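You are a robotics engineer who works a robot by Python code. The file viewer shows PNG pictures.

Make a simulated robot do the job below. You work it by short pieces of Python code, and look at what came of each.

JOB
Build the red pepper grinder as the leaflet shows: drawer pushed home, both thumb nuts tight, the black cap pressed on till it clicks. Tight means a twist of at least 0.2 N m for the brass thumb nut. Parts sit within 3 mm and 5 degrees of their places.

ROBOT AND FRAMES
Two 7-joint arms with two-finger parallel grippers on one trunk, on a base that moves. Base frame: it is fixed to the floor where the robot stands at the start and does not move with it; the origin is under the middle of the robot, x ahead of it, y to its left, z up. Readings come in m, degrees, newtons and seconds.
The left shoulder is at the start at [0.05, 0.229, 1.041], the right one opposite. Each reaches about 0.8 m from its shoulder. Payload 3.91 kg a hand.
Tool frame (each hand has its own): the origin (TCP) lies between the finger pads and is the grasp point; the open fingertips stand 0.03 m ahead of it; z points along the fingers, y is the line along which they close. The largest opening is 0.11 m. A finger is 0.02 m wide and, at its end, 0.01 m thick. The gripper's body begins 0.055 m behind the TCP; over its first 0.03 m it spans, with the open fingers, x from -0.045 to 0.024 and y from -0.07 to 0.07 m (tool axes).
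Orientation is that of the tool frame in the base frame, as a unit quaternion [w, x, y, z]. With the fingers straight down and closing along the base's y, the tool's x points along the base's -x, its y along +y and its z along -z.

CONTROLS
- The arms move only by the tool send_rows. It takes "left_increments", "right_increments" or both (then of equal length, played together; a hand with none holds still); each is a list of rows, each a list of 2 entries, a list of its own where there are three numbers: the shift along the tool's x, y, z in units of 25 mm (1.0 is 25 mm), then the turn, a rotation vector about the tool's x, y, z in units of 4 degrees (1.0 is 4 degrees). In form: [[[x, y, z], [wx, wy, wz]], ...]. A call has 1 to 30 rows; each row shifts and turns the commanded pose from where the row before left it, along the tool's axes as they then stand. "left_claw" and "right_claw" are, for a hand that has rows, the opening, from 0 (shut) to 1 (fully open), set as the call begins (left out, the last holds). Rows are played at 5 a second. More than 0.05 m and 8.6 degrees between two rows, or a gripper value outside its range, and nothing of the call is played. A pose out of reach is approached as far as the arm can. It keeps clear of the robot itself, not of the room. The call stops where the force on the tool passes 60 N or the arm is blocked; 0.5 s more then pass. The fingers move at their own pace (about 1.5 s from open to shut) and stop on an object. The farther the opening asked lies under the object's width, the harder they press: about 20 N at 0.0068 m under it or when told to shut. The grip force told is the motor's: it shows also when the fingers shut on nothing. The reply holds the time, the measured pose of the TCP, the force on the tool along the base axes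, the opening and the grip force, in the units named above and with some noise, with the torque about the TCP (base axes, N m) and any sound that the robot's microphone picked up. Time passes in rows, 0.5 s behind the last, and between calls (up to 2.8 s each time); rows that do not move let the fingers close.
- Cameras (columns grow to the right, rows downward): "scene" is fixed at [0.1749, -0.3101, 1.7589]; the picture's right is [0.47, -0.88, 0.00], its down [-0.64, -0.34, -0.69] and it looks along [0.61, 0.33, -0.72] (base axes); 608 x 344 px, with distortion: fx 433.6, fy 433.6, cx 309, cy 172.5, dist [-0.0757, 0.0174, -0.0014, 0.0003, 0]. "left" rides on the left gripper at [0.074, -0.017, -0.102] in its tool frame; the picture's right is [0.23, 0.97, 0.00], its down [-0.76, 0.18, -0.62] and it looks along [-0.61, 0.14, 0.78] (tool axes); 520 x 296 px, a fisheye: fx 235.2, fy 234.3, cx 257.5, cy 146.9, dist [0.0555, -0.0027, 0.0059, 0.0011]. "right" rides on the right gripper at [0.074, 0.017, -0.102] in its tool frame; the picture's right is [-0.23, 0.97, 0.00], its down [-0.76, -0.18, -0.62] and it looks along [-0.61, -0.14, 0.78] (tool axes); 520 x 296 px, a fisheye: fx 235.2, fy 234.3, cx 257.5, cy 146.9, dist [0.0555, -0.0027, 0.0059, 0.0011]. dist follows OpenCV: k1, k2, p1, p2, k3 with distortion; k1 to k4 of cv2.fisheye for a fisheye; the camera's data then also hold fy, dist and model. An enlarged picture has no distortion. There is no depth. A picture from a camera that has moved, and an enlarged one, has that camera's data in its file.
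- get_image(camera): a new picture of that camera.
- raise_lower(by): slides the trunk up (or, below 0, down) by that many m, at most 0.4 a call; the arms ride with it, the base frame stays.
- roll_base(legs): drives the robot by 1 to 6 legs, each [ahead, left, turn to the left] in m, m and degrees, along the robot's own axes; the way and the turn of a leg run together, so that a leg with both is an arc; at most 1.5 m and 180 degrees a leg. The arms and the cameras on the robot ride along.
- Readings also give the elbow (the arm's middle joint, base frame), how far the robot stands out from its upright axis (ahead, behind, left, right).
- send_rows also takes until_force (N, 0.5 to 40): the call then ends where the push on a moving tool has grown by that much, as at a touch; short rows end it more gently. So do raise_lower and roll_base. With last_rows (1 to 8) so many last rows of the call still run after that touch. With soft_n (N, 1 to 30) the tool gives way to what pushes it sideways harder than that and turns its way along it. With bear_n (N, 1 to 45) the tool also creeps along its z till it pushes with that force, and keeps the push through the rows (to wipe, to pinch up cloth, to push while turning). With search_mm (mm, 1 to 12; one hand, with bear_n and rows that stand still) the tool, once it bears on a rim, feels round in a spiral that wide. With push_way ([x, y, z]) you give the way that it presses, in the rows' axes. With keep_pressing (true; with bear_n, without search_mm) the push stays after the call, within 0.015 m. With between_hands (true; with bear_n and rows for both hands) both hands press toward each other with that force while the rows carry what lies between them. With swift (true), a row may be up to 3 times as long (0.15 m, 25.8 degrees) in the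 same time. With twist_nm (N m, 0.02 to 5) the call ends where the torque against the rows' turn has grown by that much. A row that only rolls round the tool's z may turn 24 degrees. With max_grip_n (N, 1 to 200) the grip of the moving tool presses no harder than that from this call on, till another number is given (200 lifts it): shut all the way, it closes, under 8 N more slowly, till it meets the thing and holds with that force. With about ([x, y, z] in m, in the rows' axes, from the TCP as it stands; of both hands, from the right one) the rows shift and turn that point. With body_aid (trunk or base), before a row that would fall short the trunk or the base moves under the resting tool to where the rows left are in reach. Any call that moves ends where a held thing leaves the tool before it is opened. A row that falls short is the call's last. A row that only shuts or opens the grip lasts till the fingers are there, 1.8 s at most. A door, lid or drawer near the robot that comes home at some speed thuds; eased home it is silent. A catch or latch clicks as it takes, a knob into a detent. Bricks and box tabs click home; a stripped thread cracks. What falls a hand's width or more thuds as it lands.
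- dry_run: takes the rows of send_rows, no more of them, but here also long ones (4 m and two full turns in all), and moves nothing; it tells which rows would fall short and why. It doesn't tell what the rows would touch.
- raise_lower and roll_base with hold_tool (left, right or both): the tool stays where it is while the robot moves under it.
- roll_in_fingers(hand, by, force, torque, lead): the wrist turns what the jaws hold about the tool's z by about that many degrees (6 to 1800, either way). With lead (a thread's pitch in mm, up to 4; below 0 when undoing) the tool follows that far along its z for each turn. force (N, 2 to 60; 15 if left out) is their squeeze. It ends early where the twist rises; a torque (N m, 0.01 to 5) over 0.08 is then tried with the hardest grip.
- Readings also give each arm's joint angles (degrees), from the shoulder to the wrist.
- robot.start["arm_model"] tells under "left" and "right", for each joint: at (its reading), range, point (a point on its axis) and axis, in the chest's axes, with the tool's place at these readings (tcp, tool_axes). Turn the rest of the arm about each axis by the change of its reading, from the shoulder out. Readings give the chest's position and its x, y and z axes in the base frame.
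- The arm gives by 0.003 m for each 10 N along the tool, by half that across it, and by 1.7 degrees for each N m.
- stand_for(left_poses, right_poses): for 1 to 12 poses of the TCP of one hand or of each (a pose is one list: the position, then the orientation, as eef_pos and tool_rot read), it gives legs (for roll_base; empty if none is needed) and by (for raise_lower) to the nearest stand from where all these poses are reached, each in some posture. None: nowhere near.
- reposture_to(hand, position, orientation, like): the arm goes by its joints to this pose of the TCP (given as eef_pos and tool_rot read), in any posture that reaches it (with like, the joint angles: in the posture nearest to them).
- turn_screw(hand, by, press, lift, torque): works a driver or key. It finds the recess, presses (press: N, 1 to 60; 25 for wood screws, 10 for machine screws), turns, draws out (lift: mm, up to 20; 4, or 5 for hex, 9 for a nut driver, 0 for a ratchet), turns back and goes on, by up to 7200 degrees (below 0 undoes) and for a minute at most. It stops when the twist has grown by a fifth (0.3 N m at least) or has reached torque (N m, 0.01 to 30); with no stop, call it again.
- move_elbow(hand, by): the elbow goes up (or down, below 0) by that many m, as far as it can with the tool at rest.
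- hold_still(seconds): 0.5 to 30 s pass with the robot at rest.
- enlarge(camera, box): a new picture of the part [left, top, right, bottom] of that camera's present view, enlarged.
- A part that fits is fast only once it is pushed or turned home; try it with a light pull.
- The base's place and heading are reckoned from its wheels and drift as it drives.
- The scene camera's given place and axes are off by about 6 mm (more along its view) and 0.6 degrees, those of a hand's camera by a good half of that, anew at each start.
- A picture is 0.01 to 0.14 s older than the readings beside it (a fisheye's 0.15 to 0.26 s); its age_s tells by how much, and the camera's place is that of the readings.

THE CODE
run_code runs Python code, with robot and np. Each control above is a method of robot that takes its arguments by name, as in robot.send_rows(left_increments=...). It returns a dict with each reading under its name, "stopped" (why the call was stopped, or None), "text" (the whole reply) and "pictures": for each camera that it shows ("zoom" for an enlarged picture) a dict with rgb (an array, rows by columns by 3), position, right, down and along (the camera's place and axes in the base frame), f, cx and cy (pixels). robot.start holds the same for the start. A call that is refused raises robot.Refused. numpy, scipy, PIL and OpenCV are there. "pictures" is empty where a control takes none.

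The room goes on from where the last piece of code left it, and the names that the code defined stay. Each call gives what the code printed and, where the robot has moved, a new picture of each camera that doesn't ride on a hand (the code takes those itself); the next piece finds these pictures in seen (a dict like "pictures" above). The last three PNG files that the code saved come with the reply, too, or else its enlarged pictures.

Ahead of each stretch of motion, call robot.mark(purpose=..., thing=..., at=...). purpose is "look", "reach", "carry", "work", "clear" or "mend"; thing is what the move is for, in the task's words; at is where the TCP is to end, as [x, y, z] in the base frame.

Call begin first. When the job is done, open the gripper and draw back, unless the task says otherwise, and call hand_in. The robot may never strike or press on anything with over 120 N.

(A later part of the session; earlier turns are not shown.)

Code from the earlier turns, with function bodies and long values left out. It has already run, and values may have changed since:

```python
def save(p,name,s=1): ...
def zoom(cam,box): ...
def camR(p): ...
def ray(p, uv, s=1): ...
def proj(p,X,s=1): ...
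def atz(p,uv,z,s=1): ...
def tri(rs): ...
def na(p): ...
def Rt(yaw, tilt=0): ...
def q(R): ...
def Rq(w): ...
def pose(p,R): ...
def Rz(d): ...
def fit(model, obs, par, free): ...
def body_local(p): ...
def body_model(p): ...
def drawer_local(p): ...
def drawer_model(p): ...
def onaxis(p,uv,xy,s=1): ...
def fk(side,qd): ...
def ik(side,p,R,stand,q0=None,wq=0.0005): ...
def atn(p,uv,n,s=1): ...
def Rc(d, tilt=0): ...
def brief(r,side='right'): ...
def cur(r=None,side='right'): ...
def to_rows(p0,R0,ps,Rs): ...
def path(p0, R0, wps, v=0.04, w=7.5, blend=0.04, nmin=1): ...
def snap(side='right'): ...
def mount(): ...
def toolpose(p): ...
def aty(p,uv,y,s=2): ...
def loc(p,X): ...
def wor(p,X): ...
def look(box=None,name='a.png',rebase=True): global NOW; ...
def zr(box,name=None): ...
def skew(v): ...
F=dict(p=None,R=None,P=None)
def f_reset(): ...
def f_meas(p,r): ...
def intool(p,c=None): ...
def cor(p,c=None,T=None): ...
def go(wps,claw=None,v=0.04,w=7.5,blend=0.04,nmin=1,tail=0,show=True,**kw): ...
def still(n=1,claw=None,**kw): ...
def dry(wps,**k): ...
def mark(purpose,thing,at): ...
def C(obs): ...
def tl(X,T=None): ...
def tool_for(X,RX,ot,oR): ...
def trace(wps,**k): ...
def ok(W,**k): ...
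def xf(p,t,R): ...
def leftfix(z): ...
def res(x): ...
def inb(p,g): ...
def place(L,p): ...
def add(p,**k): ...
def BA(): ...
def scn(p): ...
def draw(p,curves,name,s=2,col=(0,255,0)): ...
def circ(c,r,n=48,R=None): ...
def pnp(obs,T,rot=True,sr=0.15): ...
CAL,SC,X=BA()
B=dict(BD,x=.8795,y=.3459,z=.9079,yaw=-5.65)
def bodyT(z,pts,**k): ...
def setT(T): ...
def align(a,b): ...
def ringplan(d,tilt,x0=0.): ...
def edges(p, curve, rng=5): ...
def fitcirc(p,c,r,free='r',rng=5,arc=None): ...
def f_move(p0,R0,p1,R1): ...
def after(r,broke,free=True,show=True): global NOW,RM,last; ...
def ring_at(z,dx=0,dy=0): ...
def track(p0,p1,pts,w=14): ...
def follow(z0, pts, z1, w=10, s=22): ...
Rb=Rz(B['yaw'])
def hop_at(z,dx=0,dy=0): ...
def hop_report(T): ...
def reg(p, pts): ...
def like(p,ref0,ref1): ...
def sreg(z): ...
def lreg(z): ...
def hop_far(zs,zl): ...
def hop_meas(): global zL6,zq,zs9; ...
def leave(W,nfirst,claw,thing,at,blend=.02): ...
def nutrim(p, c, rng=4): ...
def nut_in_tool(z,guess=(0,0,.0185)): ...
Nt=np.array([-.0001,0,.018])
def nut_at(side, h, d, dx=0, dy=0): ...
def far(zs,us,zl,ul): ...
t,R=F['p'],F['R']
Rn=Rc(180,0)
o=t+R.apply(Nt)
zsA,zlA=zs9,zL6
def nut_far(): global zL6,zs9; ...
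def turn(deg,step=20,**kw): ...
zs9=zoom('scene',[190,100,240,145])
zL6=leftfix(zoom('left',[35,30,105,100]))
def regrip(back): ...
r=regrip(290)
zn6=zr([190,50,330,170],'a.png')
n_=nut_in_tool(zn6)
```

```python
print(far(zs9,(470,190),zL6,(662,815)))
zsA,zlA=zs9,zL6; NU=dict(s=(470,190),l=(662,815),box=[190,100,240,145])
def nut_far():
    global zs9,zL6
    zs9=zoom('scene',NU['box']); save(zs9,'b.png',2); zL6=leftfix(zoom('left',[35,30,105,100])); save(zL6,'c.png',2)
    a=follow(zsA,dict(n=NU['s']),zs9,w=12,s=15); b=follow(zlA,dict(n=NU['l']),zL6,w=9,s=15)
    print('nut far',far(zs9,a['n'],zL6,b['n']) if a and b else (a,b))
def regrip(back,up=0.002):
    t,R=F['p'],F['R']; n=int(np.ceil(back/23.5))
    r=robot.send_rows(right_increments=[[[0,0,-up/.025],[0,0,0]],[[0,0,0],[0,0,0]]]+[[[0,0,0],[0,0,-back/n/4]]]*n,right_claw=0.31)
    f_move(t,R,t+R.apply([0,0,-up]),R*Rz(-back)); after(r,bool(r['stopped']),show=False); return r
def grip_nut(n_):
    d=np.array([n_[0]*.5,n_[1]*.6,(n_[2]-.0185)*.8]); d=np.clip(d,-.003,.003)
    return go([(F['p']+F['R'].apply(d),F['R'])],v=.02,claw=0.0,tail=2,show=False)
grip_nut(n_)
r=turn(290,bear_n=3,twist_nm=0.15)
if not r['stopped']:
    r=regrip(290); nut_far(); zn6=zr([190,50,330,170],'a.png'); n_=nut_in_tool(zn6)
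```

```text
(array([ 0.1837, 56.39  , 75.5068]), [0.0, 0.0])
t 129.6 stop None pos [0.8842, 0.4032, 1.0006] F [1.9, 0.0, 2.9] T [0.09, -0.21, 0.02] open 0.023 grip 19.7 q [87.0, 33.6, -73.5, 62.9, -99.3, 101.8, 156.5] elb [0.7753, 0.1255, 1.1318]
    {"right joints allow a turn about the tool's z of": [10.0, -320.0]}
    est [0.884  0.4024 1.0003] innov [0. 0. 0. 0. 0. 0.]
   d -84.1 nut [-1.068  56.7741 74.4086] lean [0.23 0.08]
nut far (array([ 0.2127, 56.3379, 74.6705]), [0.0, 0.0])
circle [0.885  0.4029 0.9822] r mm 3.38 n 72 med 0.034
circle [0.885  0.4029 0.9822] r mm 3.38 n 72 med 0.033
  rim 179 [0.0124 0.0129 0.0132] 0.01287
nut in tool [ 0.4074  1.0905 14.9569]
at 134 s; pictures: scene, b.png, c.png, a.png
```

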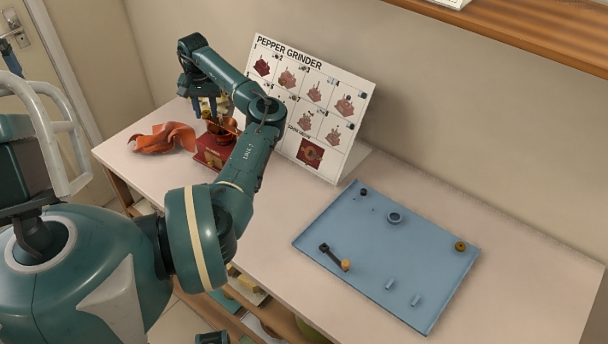

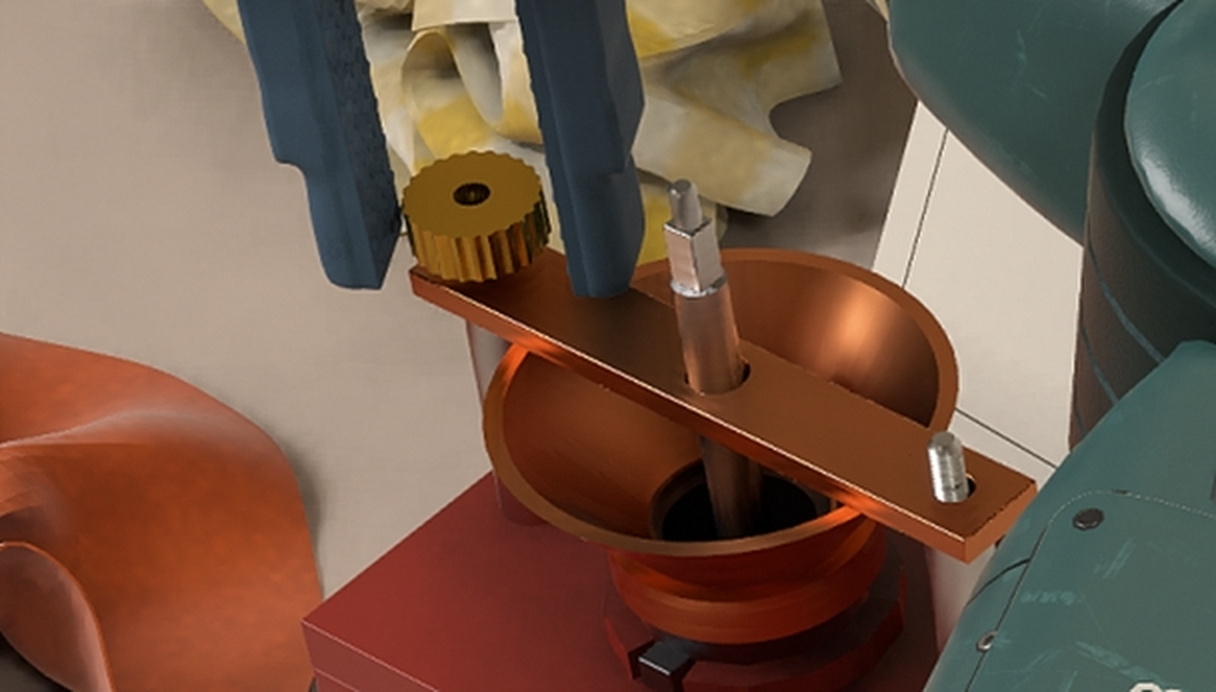

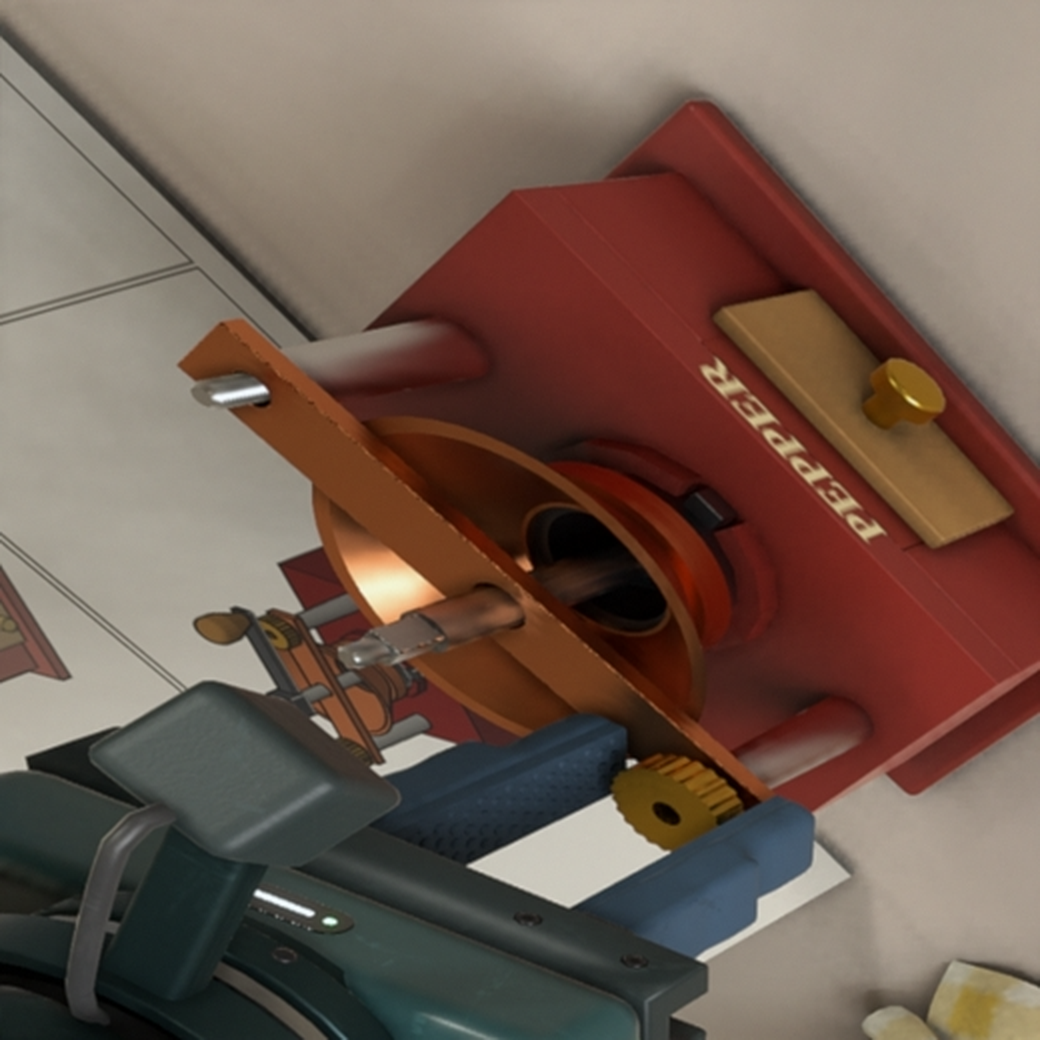

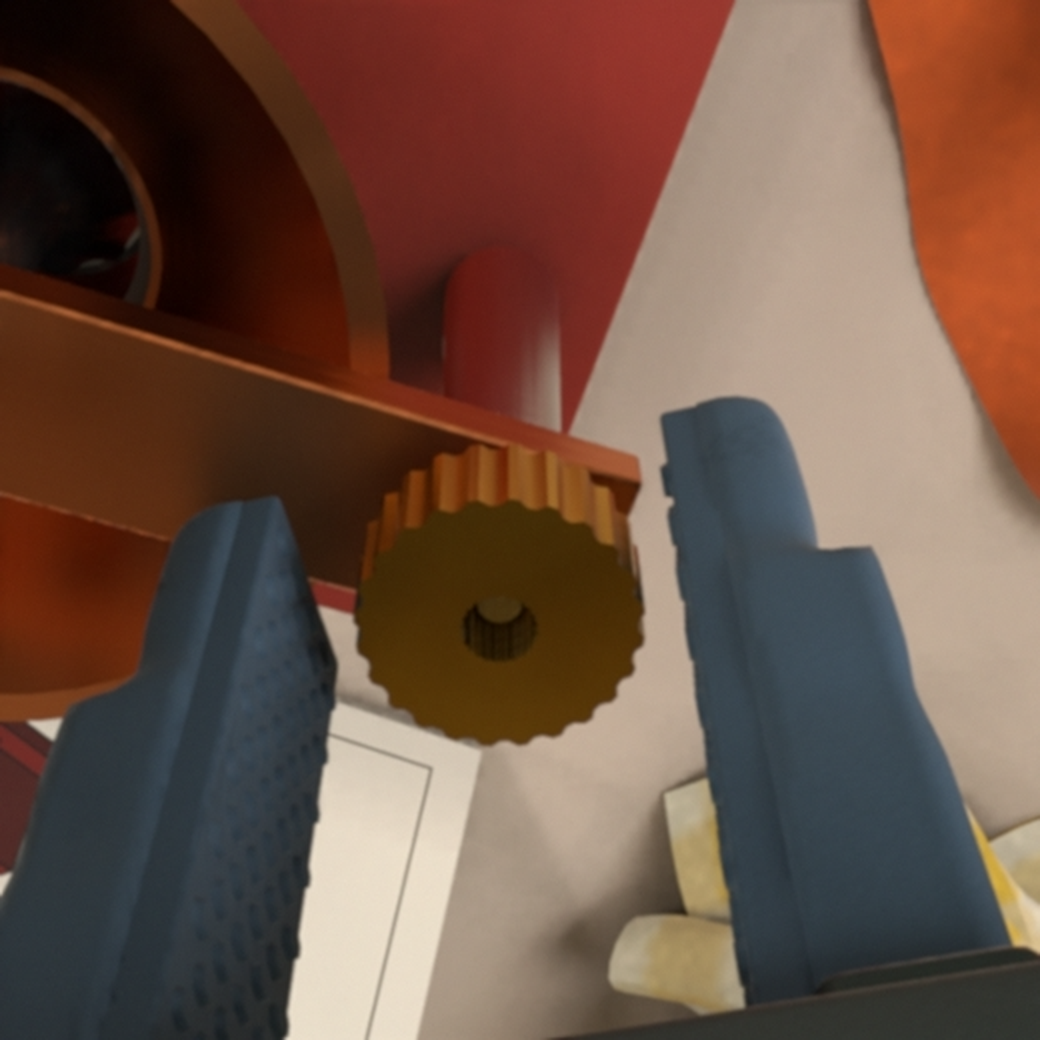

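```python
r=go([(F['p']+F['R'].apply([.0001,.0006,-.002]),F['R'])],v=.02,show=False)
def strokes(n,step=20):
    global zn6,n_
    for i in range(n):
        r=robot.send_rows(right_increments=[[[0,0,0],[0,0,0]]],right_claw=0.0)
        r=turn(290,step=step,twist_nm=0.15)
        if r['stopped']: return r
        r=regrip(290,up=0); nut_far(); zn6=zr([190,50,330,170],'a.png'); n_=nut_in_tool(zn6)
        if r['stopped'] or np.abs(n_[:2]).max()>.002: return r
    return r
r=strokes(2)
```

```text
t 138.6 stop None pos [0.884, 0.4003, 1.0003] F [0.2, -2.2, -0.5] T [-0.02, 0.04, 0.0] open 0.0234 grip 19.6 q [86.1, 33.3, -71.8, 62.8, -100.7, 102.9, 156.2] elb [0.774, 0.1273, 1.1298]
    {"right joints allow a turn about the tool's z of": [10.0, -320.0]}
    est [0.8833 0.401  1.0016] innov [ 0.56 -1.14 -2.04 -0.35 -0.12  0.13]
   d -84.1 nut [-1.6133 55.3037 75.6986] lean [0.14 0.01]
nut far (array([ 0.1761, 56.506 , 73.8544]), [0.0, 0.0])
circle [0.8829 0.401  0.9828] r mm 1.8 n 72 med 0.083
circle [0.8849 0.4015 0.9828] r mm 3.32 n 71 med 0.045
  rim 173 [0.0123 0.0127 0.013 ] 0.01274
nut in tool [-0.0922 -0.146  16.2335]
t 146.7 stop None pos [0.8847, 0.4013, 1.0002] F [2.8, -0.4, -0.7] T [-0.07, -0.05, 0.05] open 0.0231 grip 20.5 q [86.3, 33.5, -72.4, 63.1, -100.1, 102.3, 156.6] elb [0.7766, 0.1269, 1.131]
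    {"right joints allow a turn about the tool's z of": [10.0, -320.0]}
    est [0.8834 0.4012 1.001 ] innov [ 0.72 -0.44 -1.53  0.07 -0.03 -0.14]
   d -84.0 nut [-1.5586 55.4979 75.0856] lean [0.13 0.03]
nut far (array([ 0.2344, 56.486 , 72.9886]), [0.1, 0.1])
circle [0.8837 0.4008 0.9826] r mm 3.27 n 69 med 0.056
circle [0.8837 0.4008 0.9826] r mm 3.27 n 69 med 0.06
  rim 176 [0.0121 0.0127 0.014 ] 0.01282
nut in tool [ 1.8912 -0.0664 15.4586]
at 150 s; pictures: scene, b.png, c.png, a.png
```

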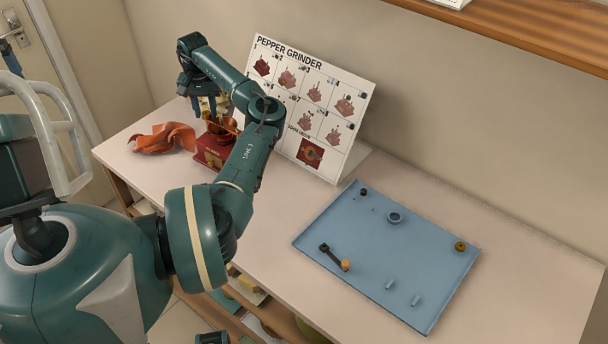

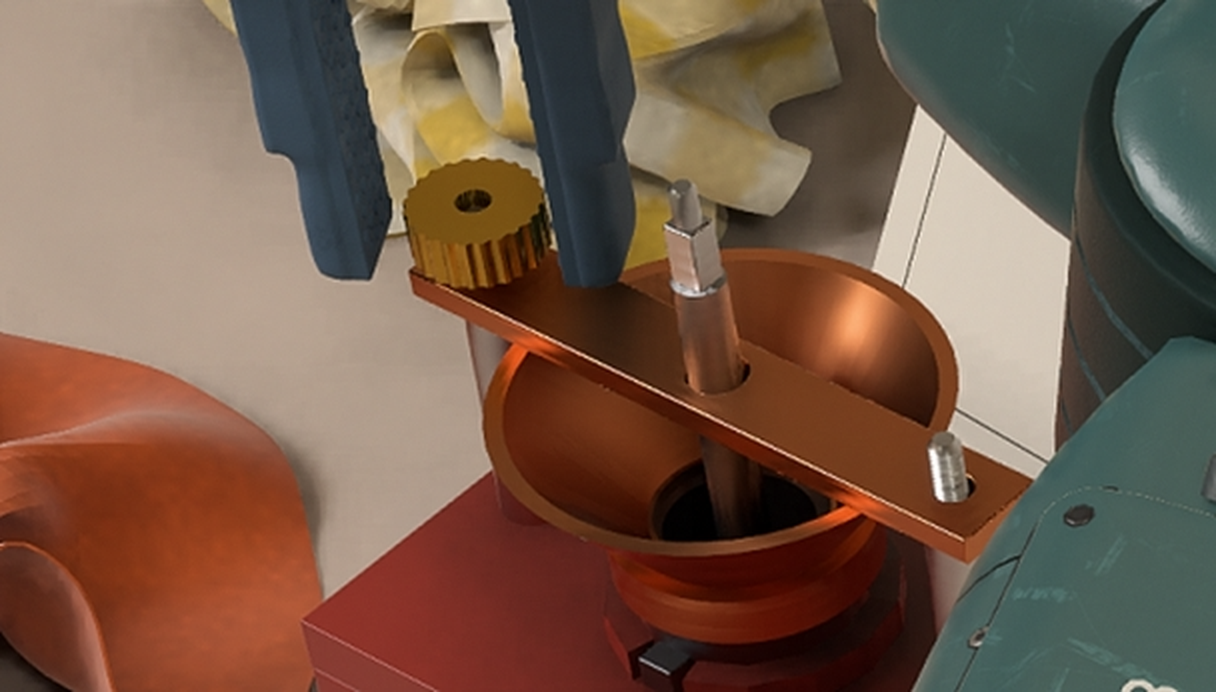

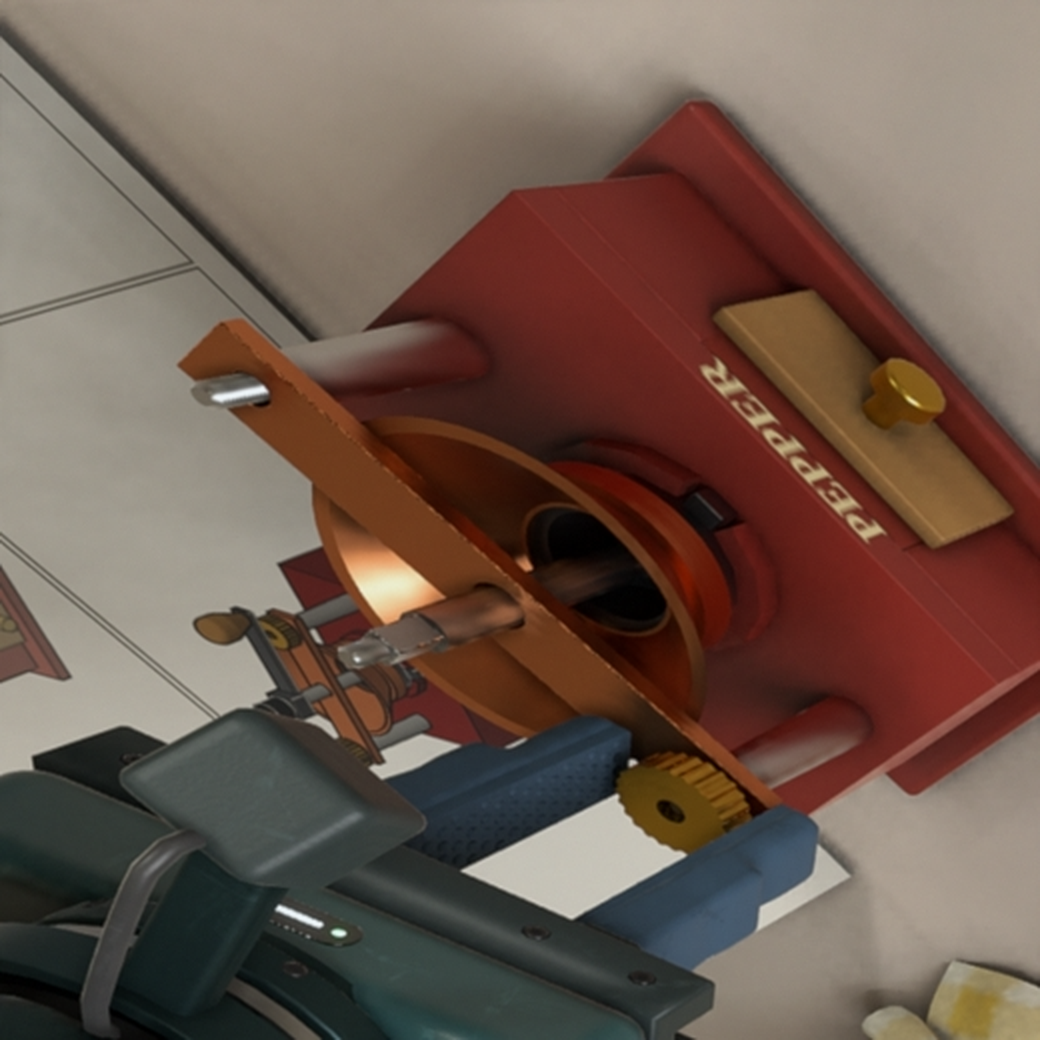

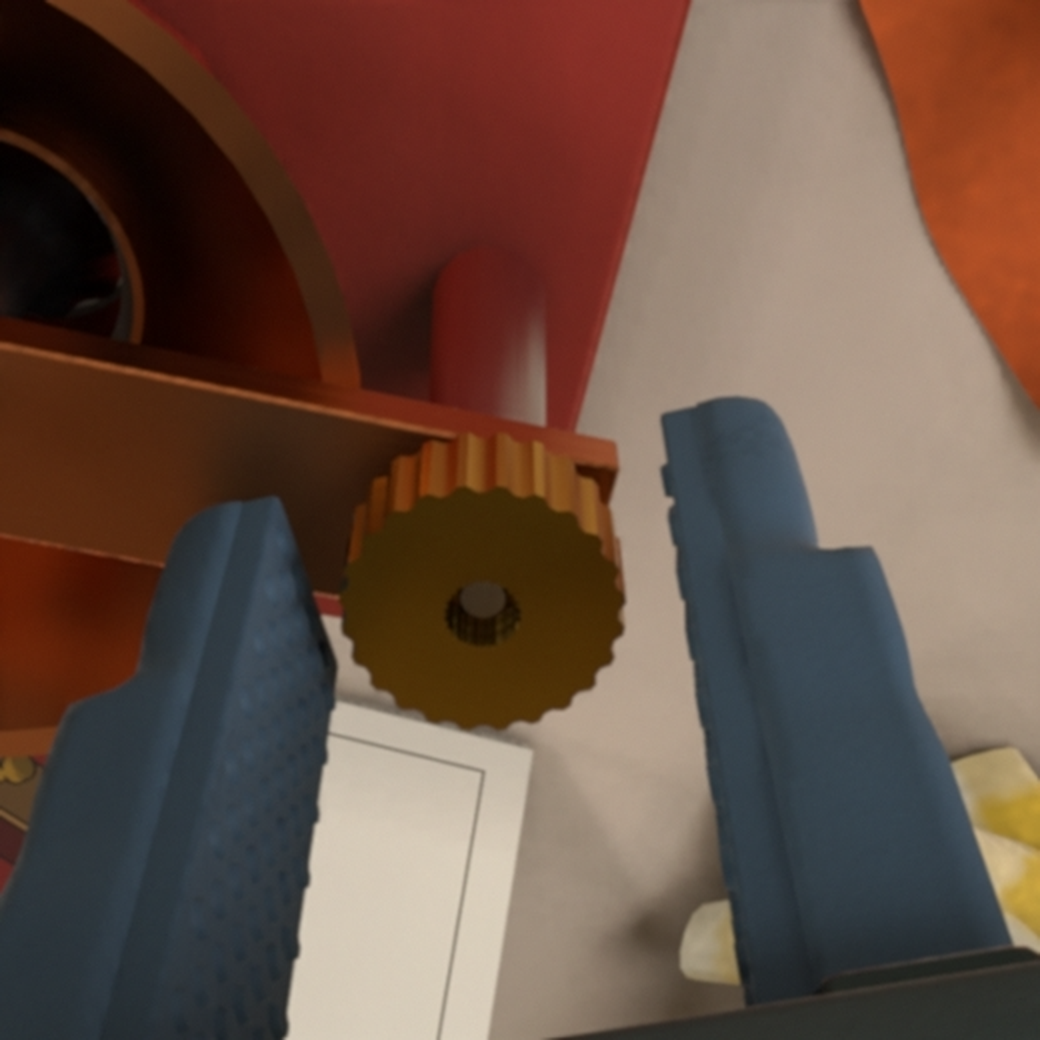

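```python
def strokes(n,step=20):
    global zn6
    for i in range(n):
        r=robot.send_rows(right_increments=[[[0,0,0],[0,0,0]]],right_claw=0.0)
        r=turn(290,step=step,twist_nm=0.15)
        if r['stopped'] or np.linalg.norm(r['right_contact_force'])>7: break
        r=regrip(290,up=0); nut_far()
        if r['stopped']: break
    zn6=zr([190,50,330,170],'a.png'); nut_far()
    return r
r=strokes(3,step=14)
```

```text
t 155.8 stop None pos [0.8844, 0.403, 1.0001] F [4.8, 0.7, -0.4] T [-0.1, -0.06, 0.04] open 0.0231 grip 19.9 q [86.8, 33.5, -73.0, 62.9, -99.6, 102.1, 156.7] elb [0.7753, 0.1261, 1.1303]
    {"right joints allow a turn about the tool's z of": [10.0, -320.0]}
    est [0.8835 0.4013 1.0011] innov [ 0.96  1.   -0.51  0.09 -0.11 -0.38]
   d -83.9 nut [-1.4867 55.6881 75.1944] lean [0.09 0.05]
nut far (array([ 0.3177, 56.4954, 72.3358]), [0.0, 0.0])
t 161.3 stop stopped in row 5 (right hand): the torque grew by the amount asked; the commanded pose is now the measured one pos [0.8827, 0.4016, 1.0013] F [-0.9, -0.8, 0.2] T [0.06, -0.07, -0.1] open 0.0234 grip 19.5 q [90.0, 33.9, -79.3, 62.5, -95.0, 99.6, -95.2] elb [0.7731, 0.1247, 1.1438]
    {"right joints allow a turn about the tool's z of": [270.0, -70.0], 'stopped in row 5 (right hand)': 'the torque grew by the amount asked; the commanded pose is now the measured one'}
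    est [0.883  0.402  1.0013] innov [0. 0. 0. 0. 0. 0.]
   d 167.8 nut [-1.929  56.1222 75.3594] lean [-0.04 -0.09]
nut far ({}, {'n': (671, 811)})
at 161 s; pictures: scene, a.png, b.png, c.png
```

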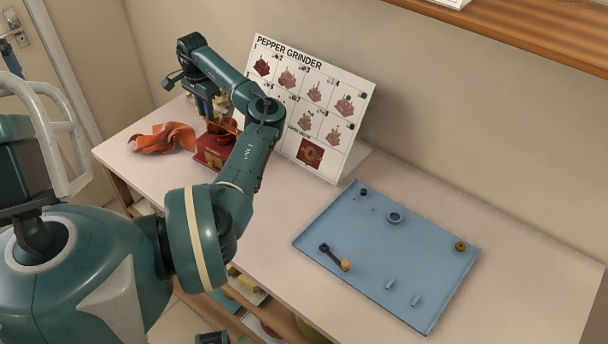

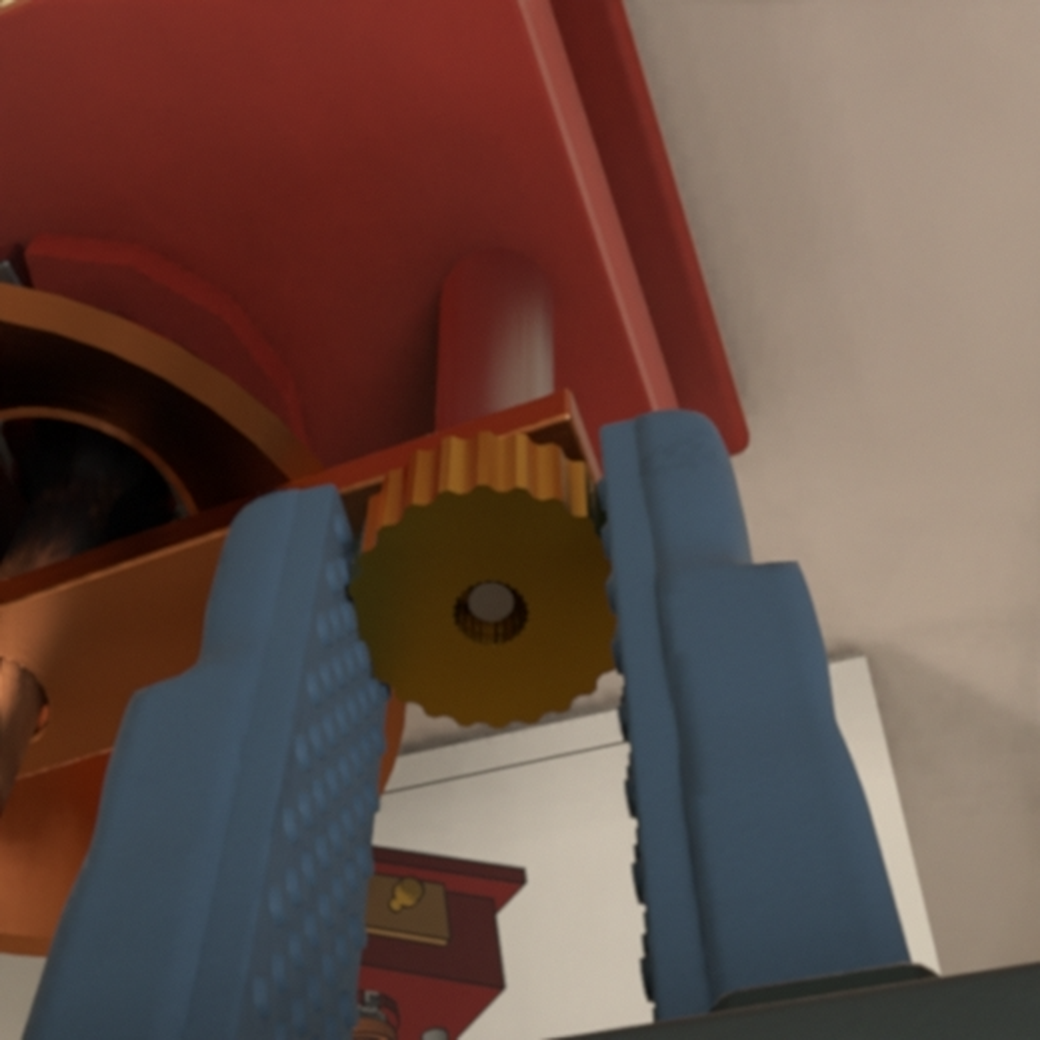

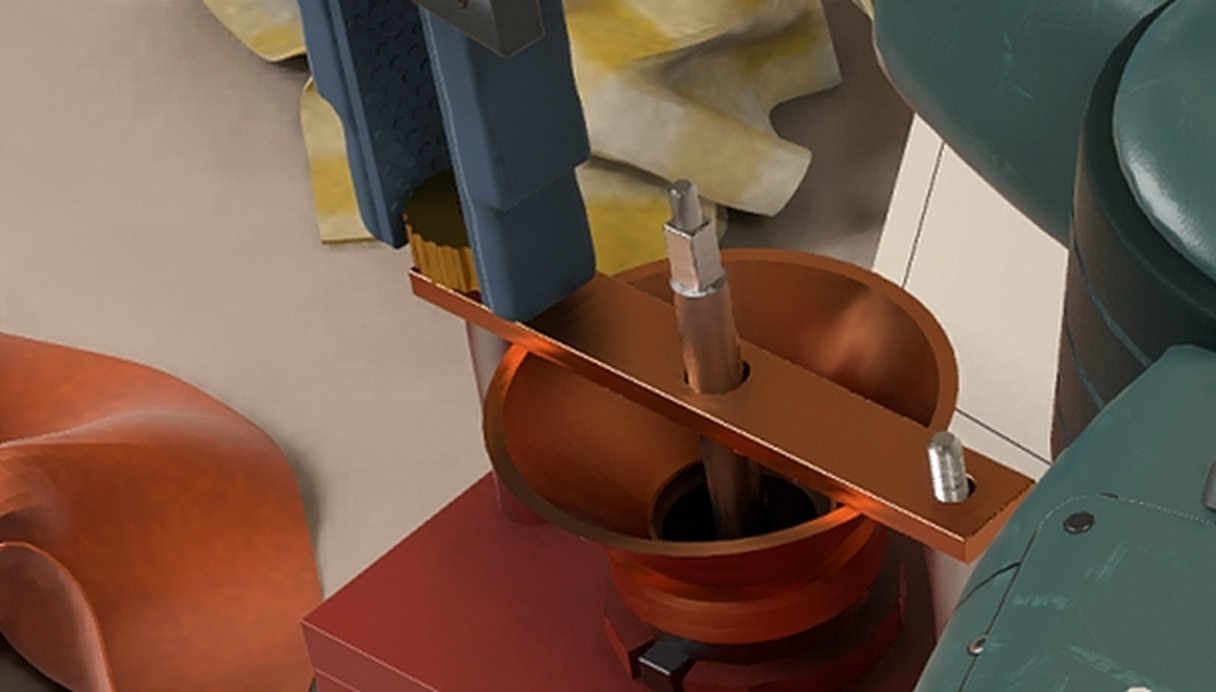

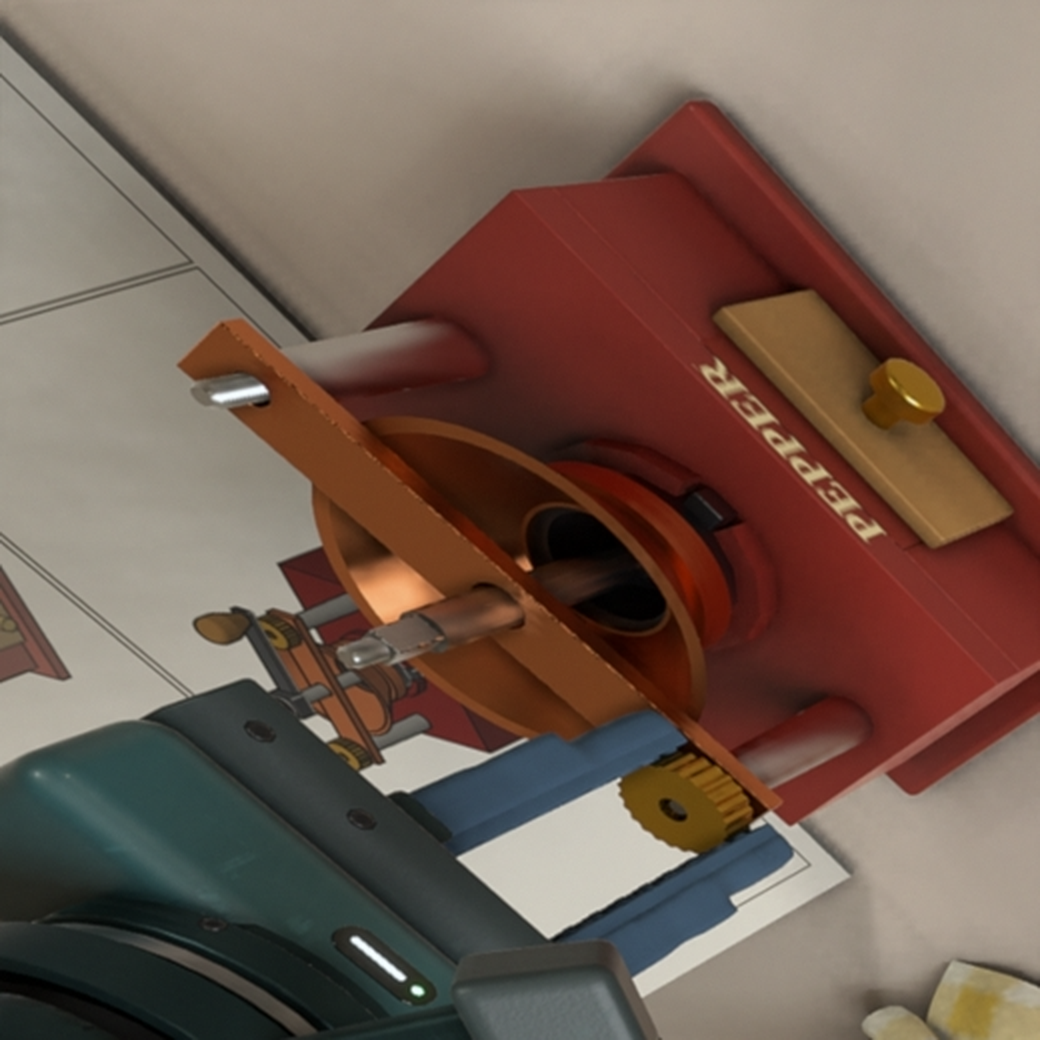

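```python
def snug(target=.3,deg=4,nmax=8):
    for i in range(nmax):
        r=turn(deg,step=2,twist_nm=0.6)
        if r['stopped'] or r['right_ft_torque'][2]>=target: break
    return r
r=snug(nmax=4)
zn7=zr([190,50,330,170],'a.png'); nut_far()
```

```text
t 162.0 stop None pos [0.8829, 0.4017, 1.0013] F [-1.8, -2.8, 0.4] T [0.01, -0.03, 0.21] open 0.0235 grip 19.5 q [89.9, 33.8, -79.2, 62.2, -95.1, 99.7, -92.2] elb [0.7731, 0.1247, 1.1438]
    {"right joints allow a turn about the tool's z of": [260.0, -80.0]}
    est [0.8831 0.402  1.0013] innov [ 0.07  0.1  -0.01 -0.07  0.03  0.8 ]
   d 164.2 nut [-1.906  56.1589 75.3532] lean [-0.05 -0.13]
t 162.7 stop None pos [0.8843, 0.4029, 1.0007] F [-2.7, -2.2, 0.6] T [-0.05, 0.0, 0.31] open 0.0235 grip 19.7 q [89.9, 33.6, -79.1, 61.9, -95.1, 99.8, -88.6] elb [0.7753, 0.1256, 1.1417]
    {"right joints allow a turn about the tool's z of": [260.0, -80.0]}
    est [0.8831 0.402  1.0013] innov [ 0.74  0.07 -0.62 -0.11  0.13  0.64]
   d 160.2 nut [-1.9075 56.152  75.3532] lean [-0.05 -0.13]
nut far ({}, {'n': (672, 812)})
at 163 s; pictures: scene, a.png, b.png, c.png
```

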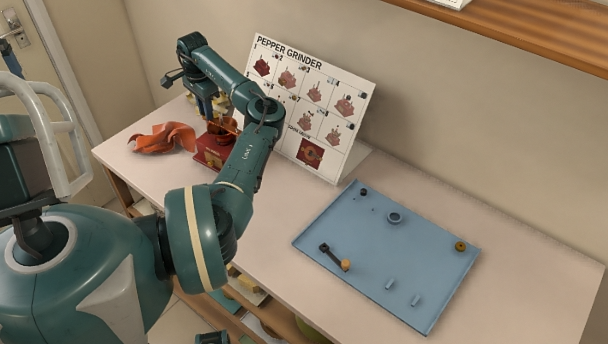

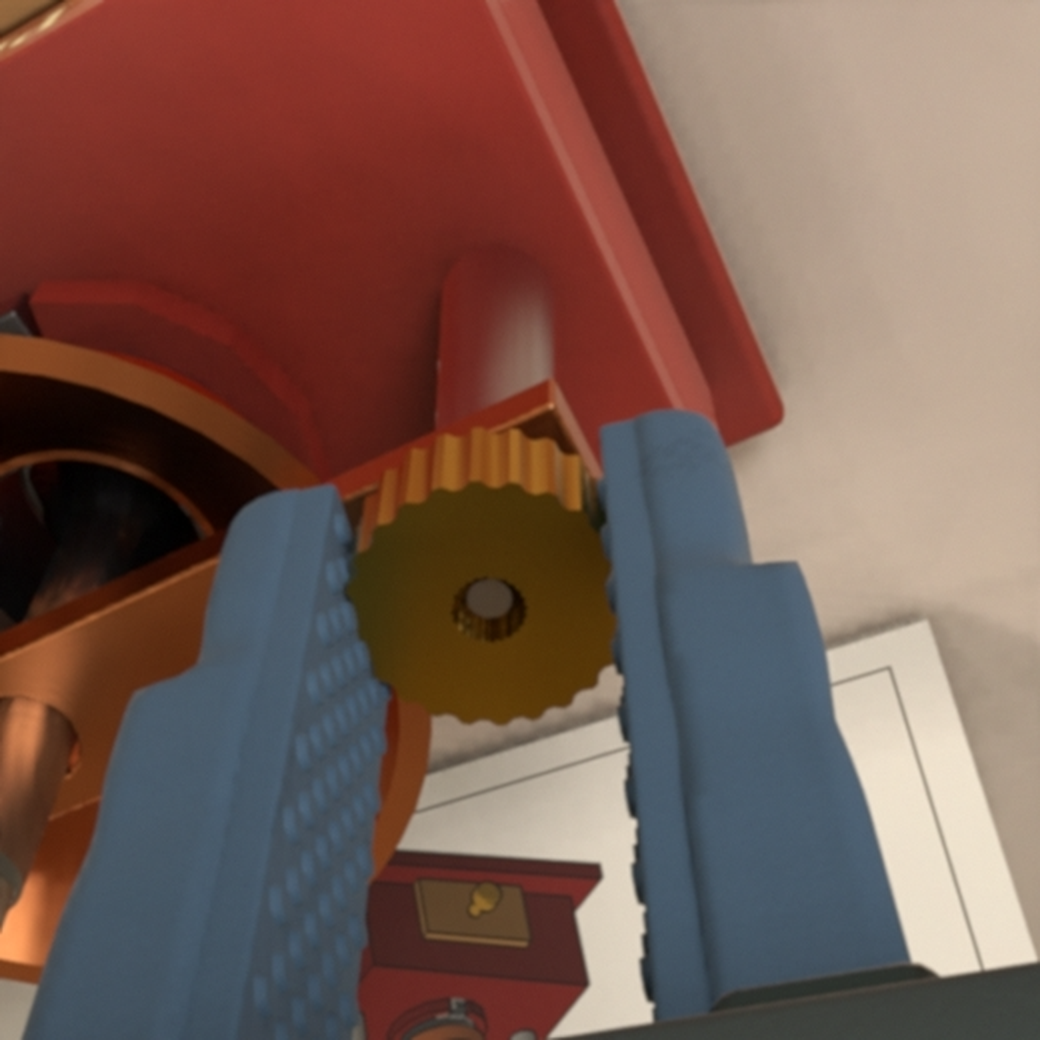

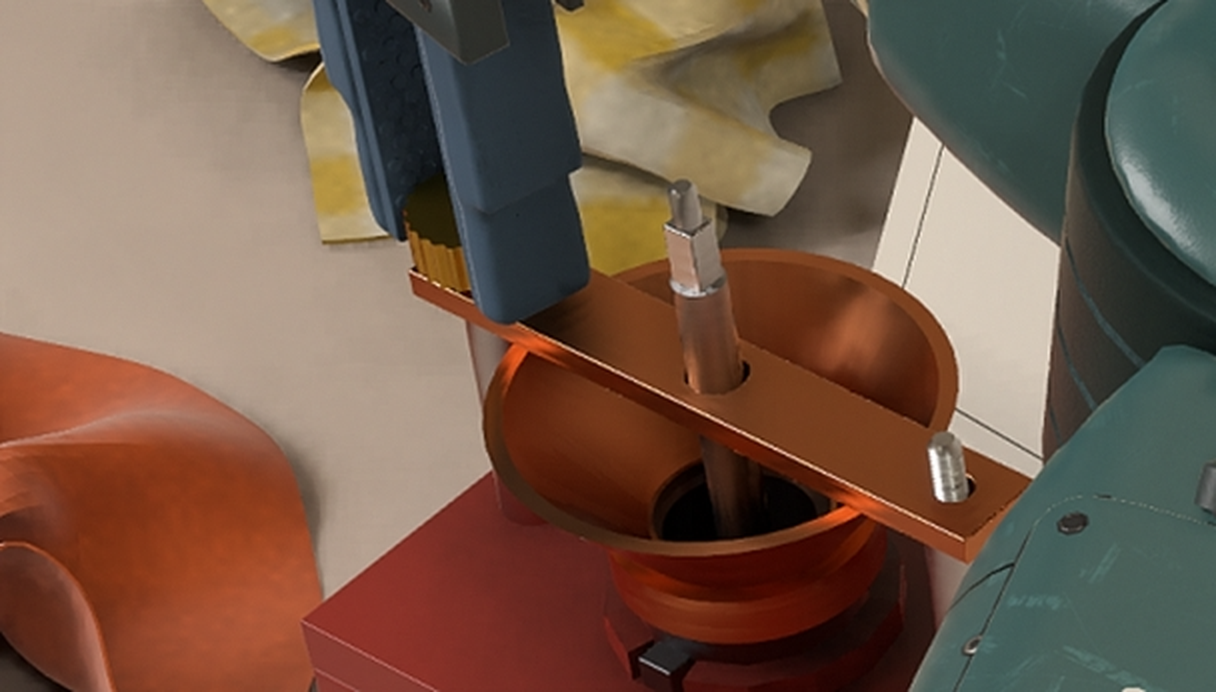

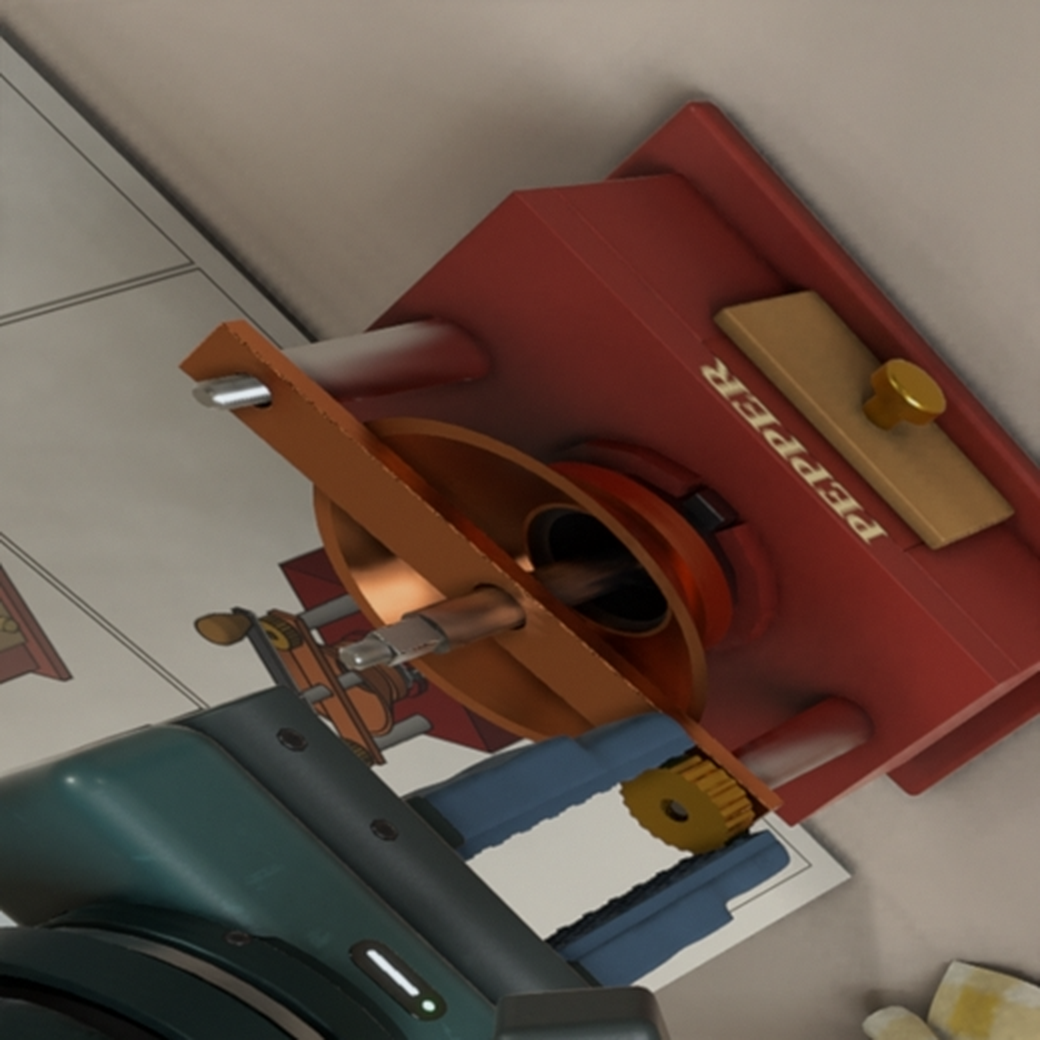

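```python
r=turn(3,step=1.5,twist_nm=0.6)
if r['right_ft_torque'][2]>.27:
    t,R=F['p'],F['R']
    mark('clear','thumb nut',t+[0,0,.06])
    r=still(1,claw=0.36)
    t,R=F['p'],F['R']
    Rg=Rc(95,0); G=X['nutB']+[0,0,.0195]
    W=[(t+[0,0,.04],R),(t+[-.03,-.05,.07],R),([.84,.15,1.06],Rc(140,0)),([.87,-.22,.99],Rc(105,0)),(G+[0,.005,.07],Rg),(G+[0,0,.03],Rg)]
    if leave(W,4,.38,'thumb nut',G):
        zn1=zr([160,20,360,180],'b.png')
        z=zoom('scene',[195,108,255,155]); save(z,'c.png',2)
```

```text
t 163.4 stop None pos [0.8841, 0.4028, 1.0007] F [0.3, 0.5, -0.7] T [-0.03, 0.01, 0.33] open 0.0235 grip 20.5 q [89.9, 33.9, -79.1, 62.6, -95.3, 99.7, -85.3] elb [0.7795, 0.1249, 1.1426]
    {"right joints allow a turn about the tool's z of": [260.0, -80.0]}
    est [0.8834 0.4022 1.0012] innov [ 1.02  0.35 -0.26 -0.05 -0.16  0.72]
   d 157.5 nut [-1.555  56.2984 75.2635] lean [ 0.01 -0.14]
t 164.2 stop None pos [0.8841, 0.4027, 1.0006] F [0.2, 0.2, 0.5] T [0.0, -0.03, 0.02] open 0.039 grip 0.0 q [89.9, 33.9, -79.1, 62.5, -95.3, 99.7, -84.5] elb [0.7795, 0.1249, 1.1426]
    {'left_mean force': [-0.09, 0.1, 0.07], 'right_mean force': [-0.02, 0.38, 0.13], "right joints allow a turn about the tool's z of": [260.0, -80.0]}
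    est [0.8836 0.4022 1.0009] innov [ 0.77  0.02 -0.97  0.01 -0.01 -0.41]
24 every row is in reach
t 170.1 stop None pos [0.8798, -0.3509, 0.9124] F [0.6, 0.2, -0.8] T [-0.03, 0.0, -0.02] open 0.0423 grip 0.0 q [96.6, 113.9, -99.3, 49.8, -89.9, 85.7, -114.3] elb [0.604, -0.2329, 1.1237]
    {"right joints allow a turn about the tool's z of": [280.0, -50.0]}
    est [ 0.8803 -0.3517  0.91  ] innov [-1.42  0.36  2.36  0.06 -0.09 -0.16]
at 170 s; pictures: scene, b.png, c.png
```

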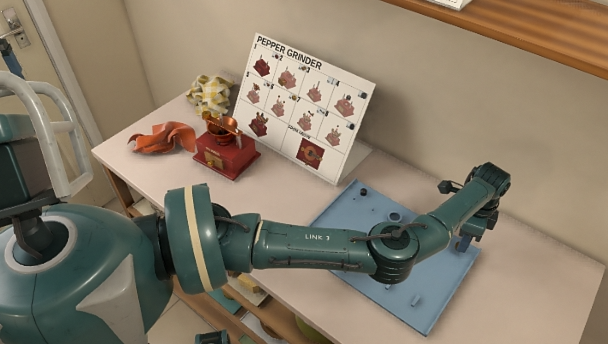

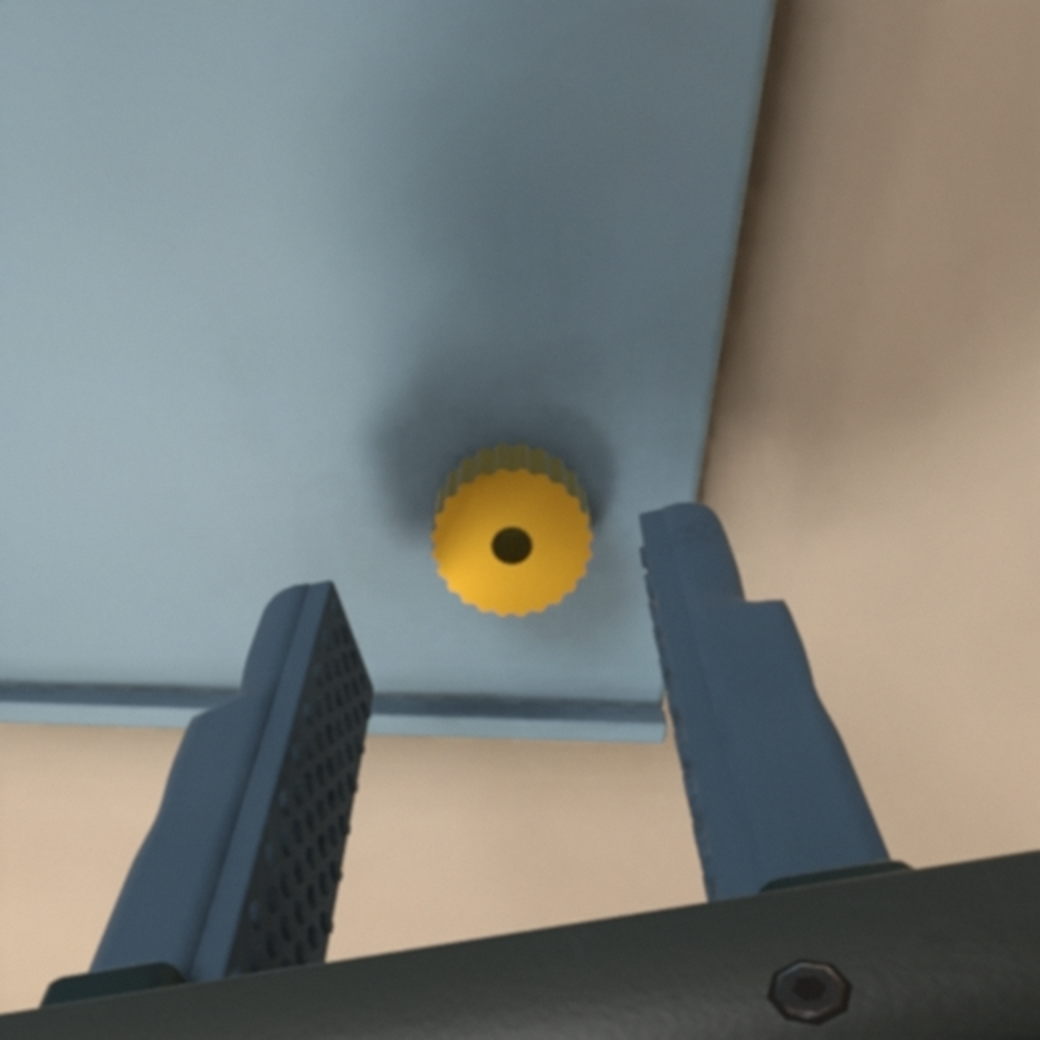

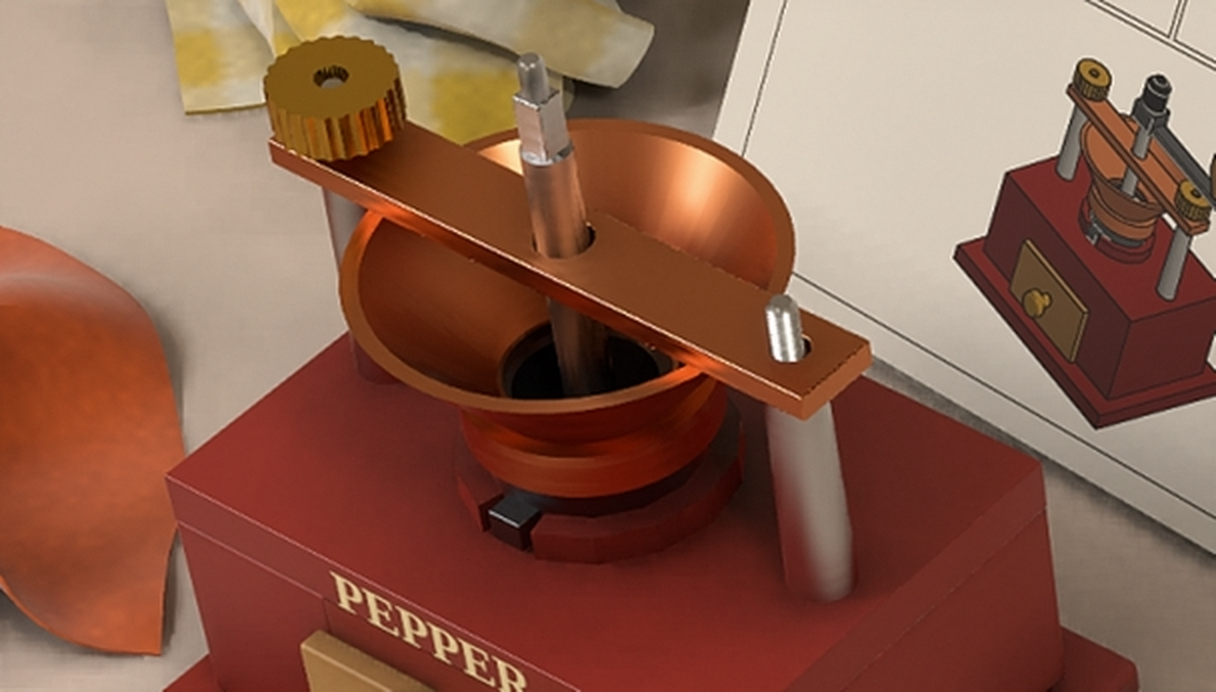

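```python
a=atz(cor(zn1),(512,545),X['nutB'][2],2); print(a,X['nutB'])
G=np.array([(a[0]+X['nutB'][0])/2+.0003,(a[1]+X['nutB'][1])/2,X['nutB'][2]+.0188])
W=[(G+[0,0,.02],Rg),(G,Rg)]
if np.linalg.norm(a-X['nutB'])<.004:
    r=go(W,v=.008,blend=.002,tail=1,until_force=3)
    zn2=zr([190,50,330,170],'b.png'); n_=nut_in_tool(zn2)
```

```text
[ 0.8813 -0.3526  0.8601] [ 0.8807 -0.3517  0.8601]
t 172.4 stop stopped in row 7 (right hand): the force on the tool changed by as much as was asked; the commanded pose now lies on the row's line, as far along as the tool got pos [0.878, -0.3523, 0.8776] F [-0.2, 0.7, -0.1] T [0.03, 0.02, -0.01] open 0.0423 grip 0.0 q [99.8, 113.1, -107.9, 48.0, -86.9, 80.7, -115.2] elb [0.6092, -0.232, 1.115]
    {"right joints allow a turn about the tool's z of": [290.0, -50.0], 'stopped in row 7 (right hand)': "the force on the tool changed by as much as was asked; the commanded pose now lies on the row's line, as far along as the tool got"}
    est [ 0.8787 -0.3529  0.8778] innov [0. 0. 0. 0. 0. 0.]
circle [ 0.8811 -0.3529  0.8593] r mm 3.32 n 72 med 0.021
circle [ 0.8811 -0.3529  0.8593] r mm 3.32 n 72 med 0.02
  rim 180 [0.0124 0.0127 0.013 ] 0.01268
nut in tool [ 0.882   2.6321 16.7374]
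at 172 s; pictures: scene, b.png
```

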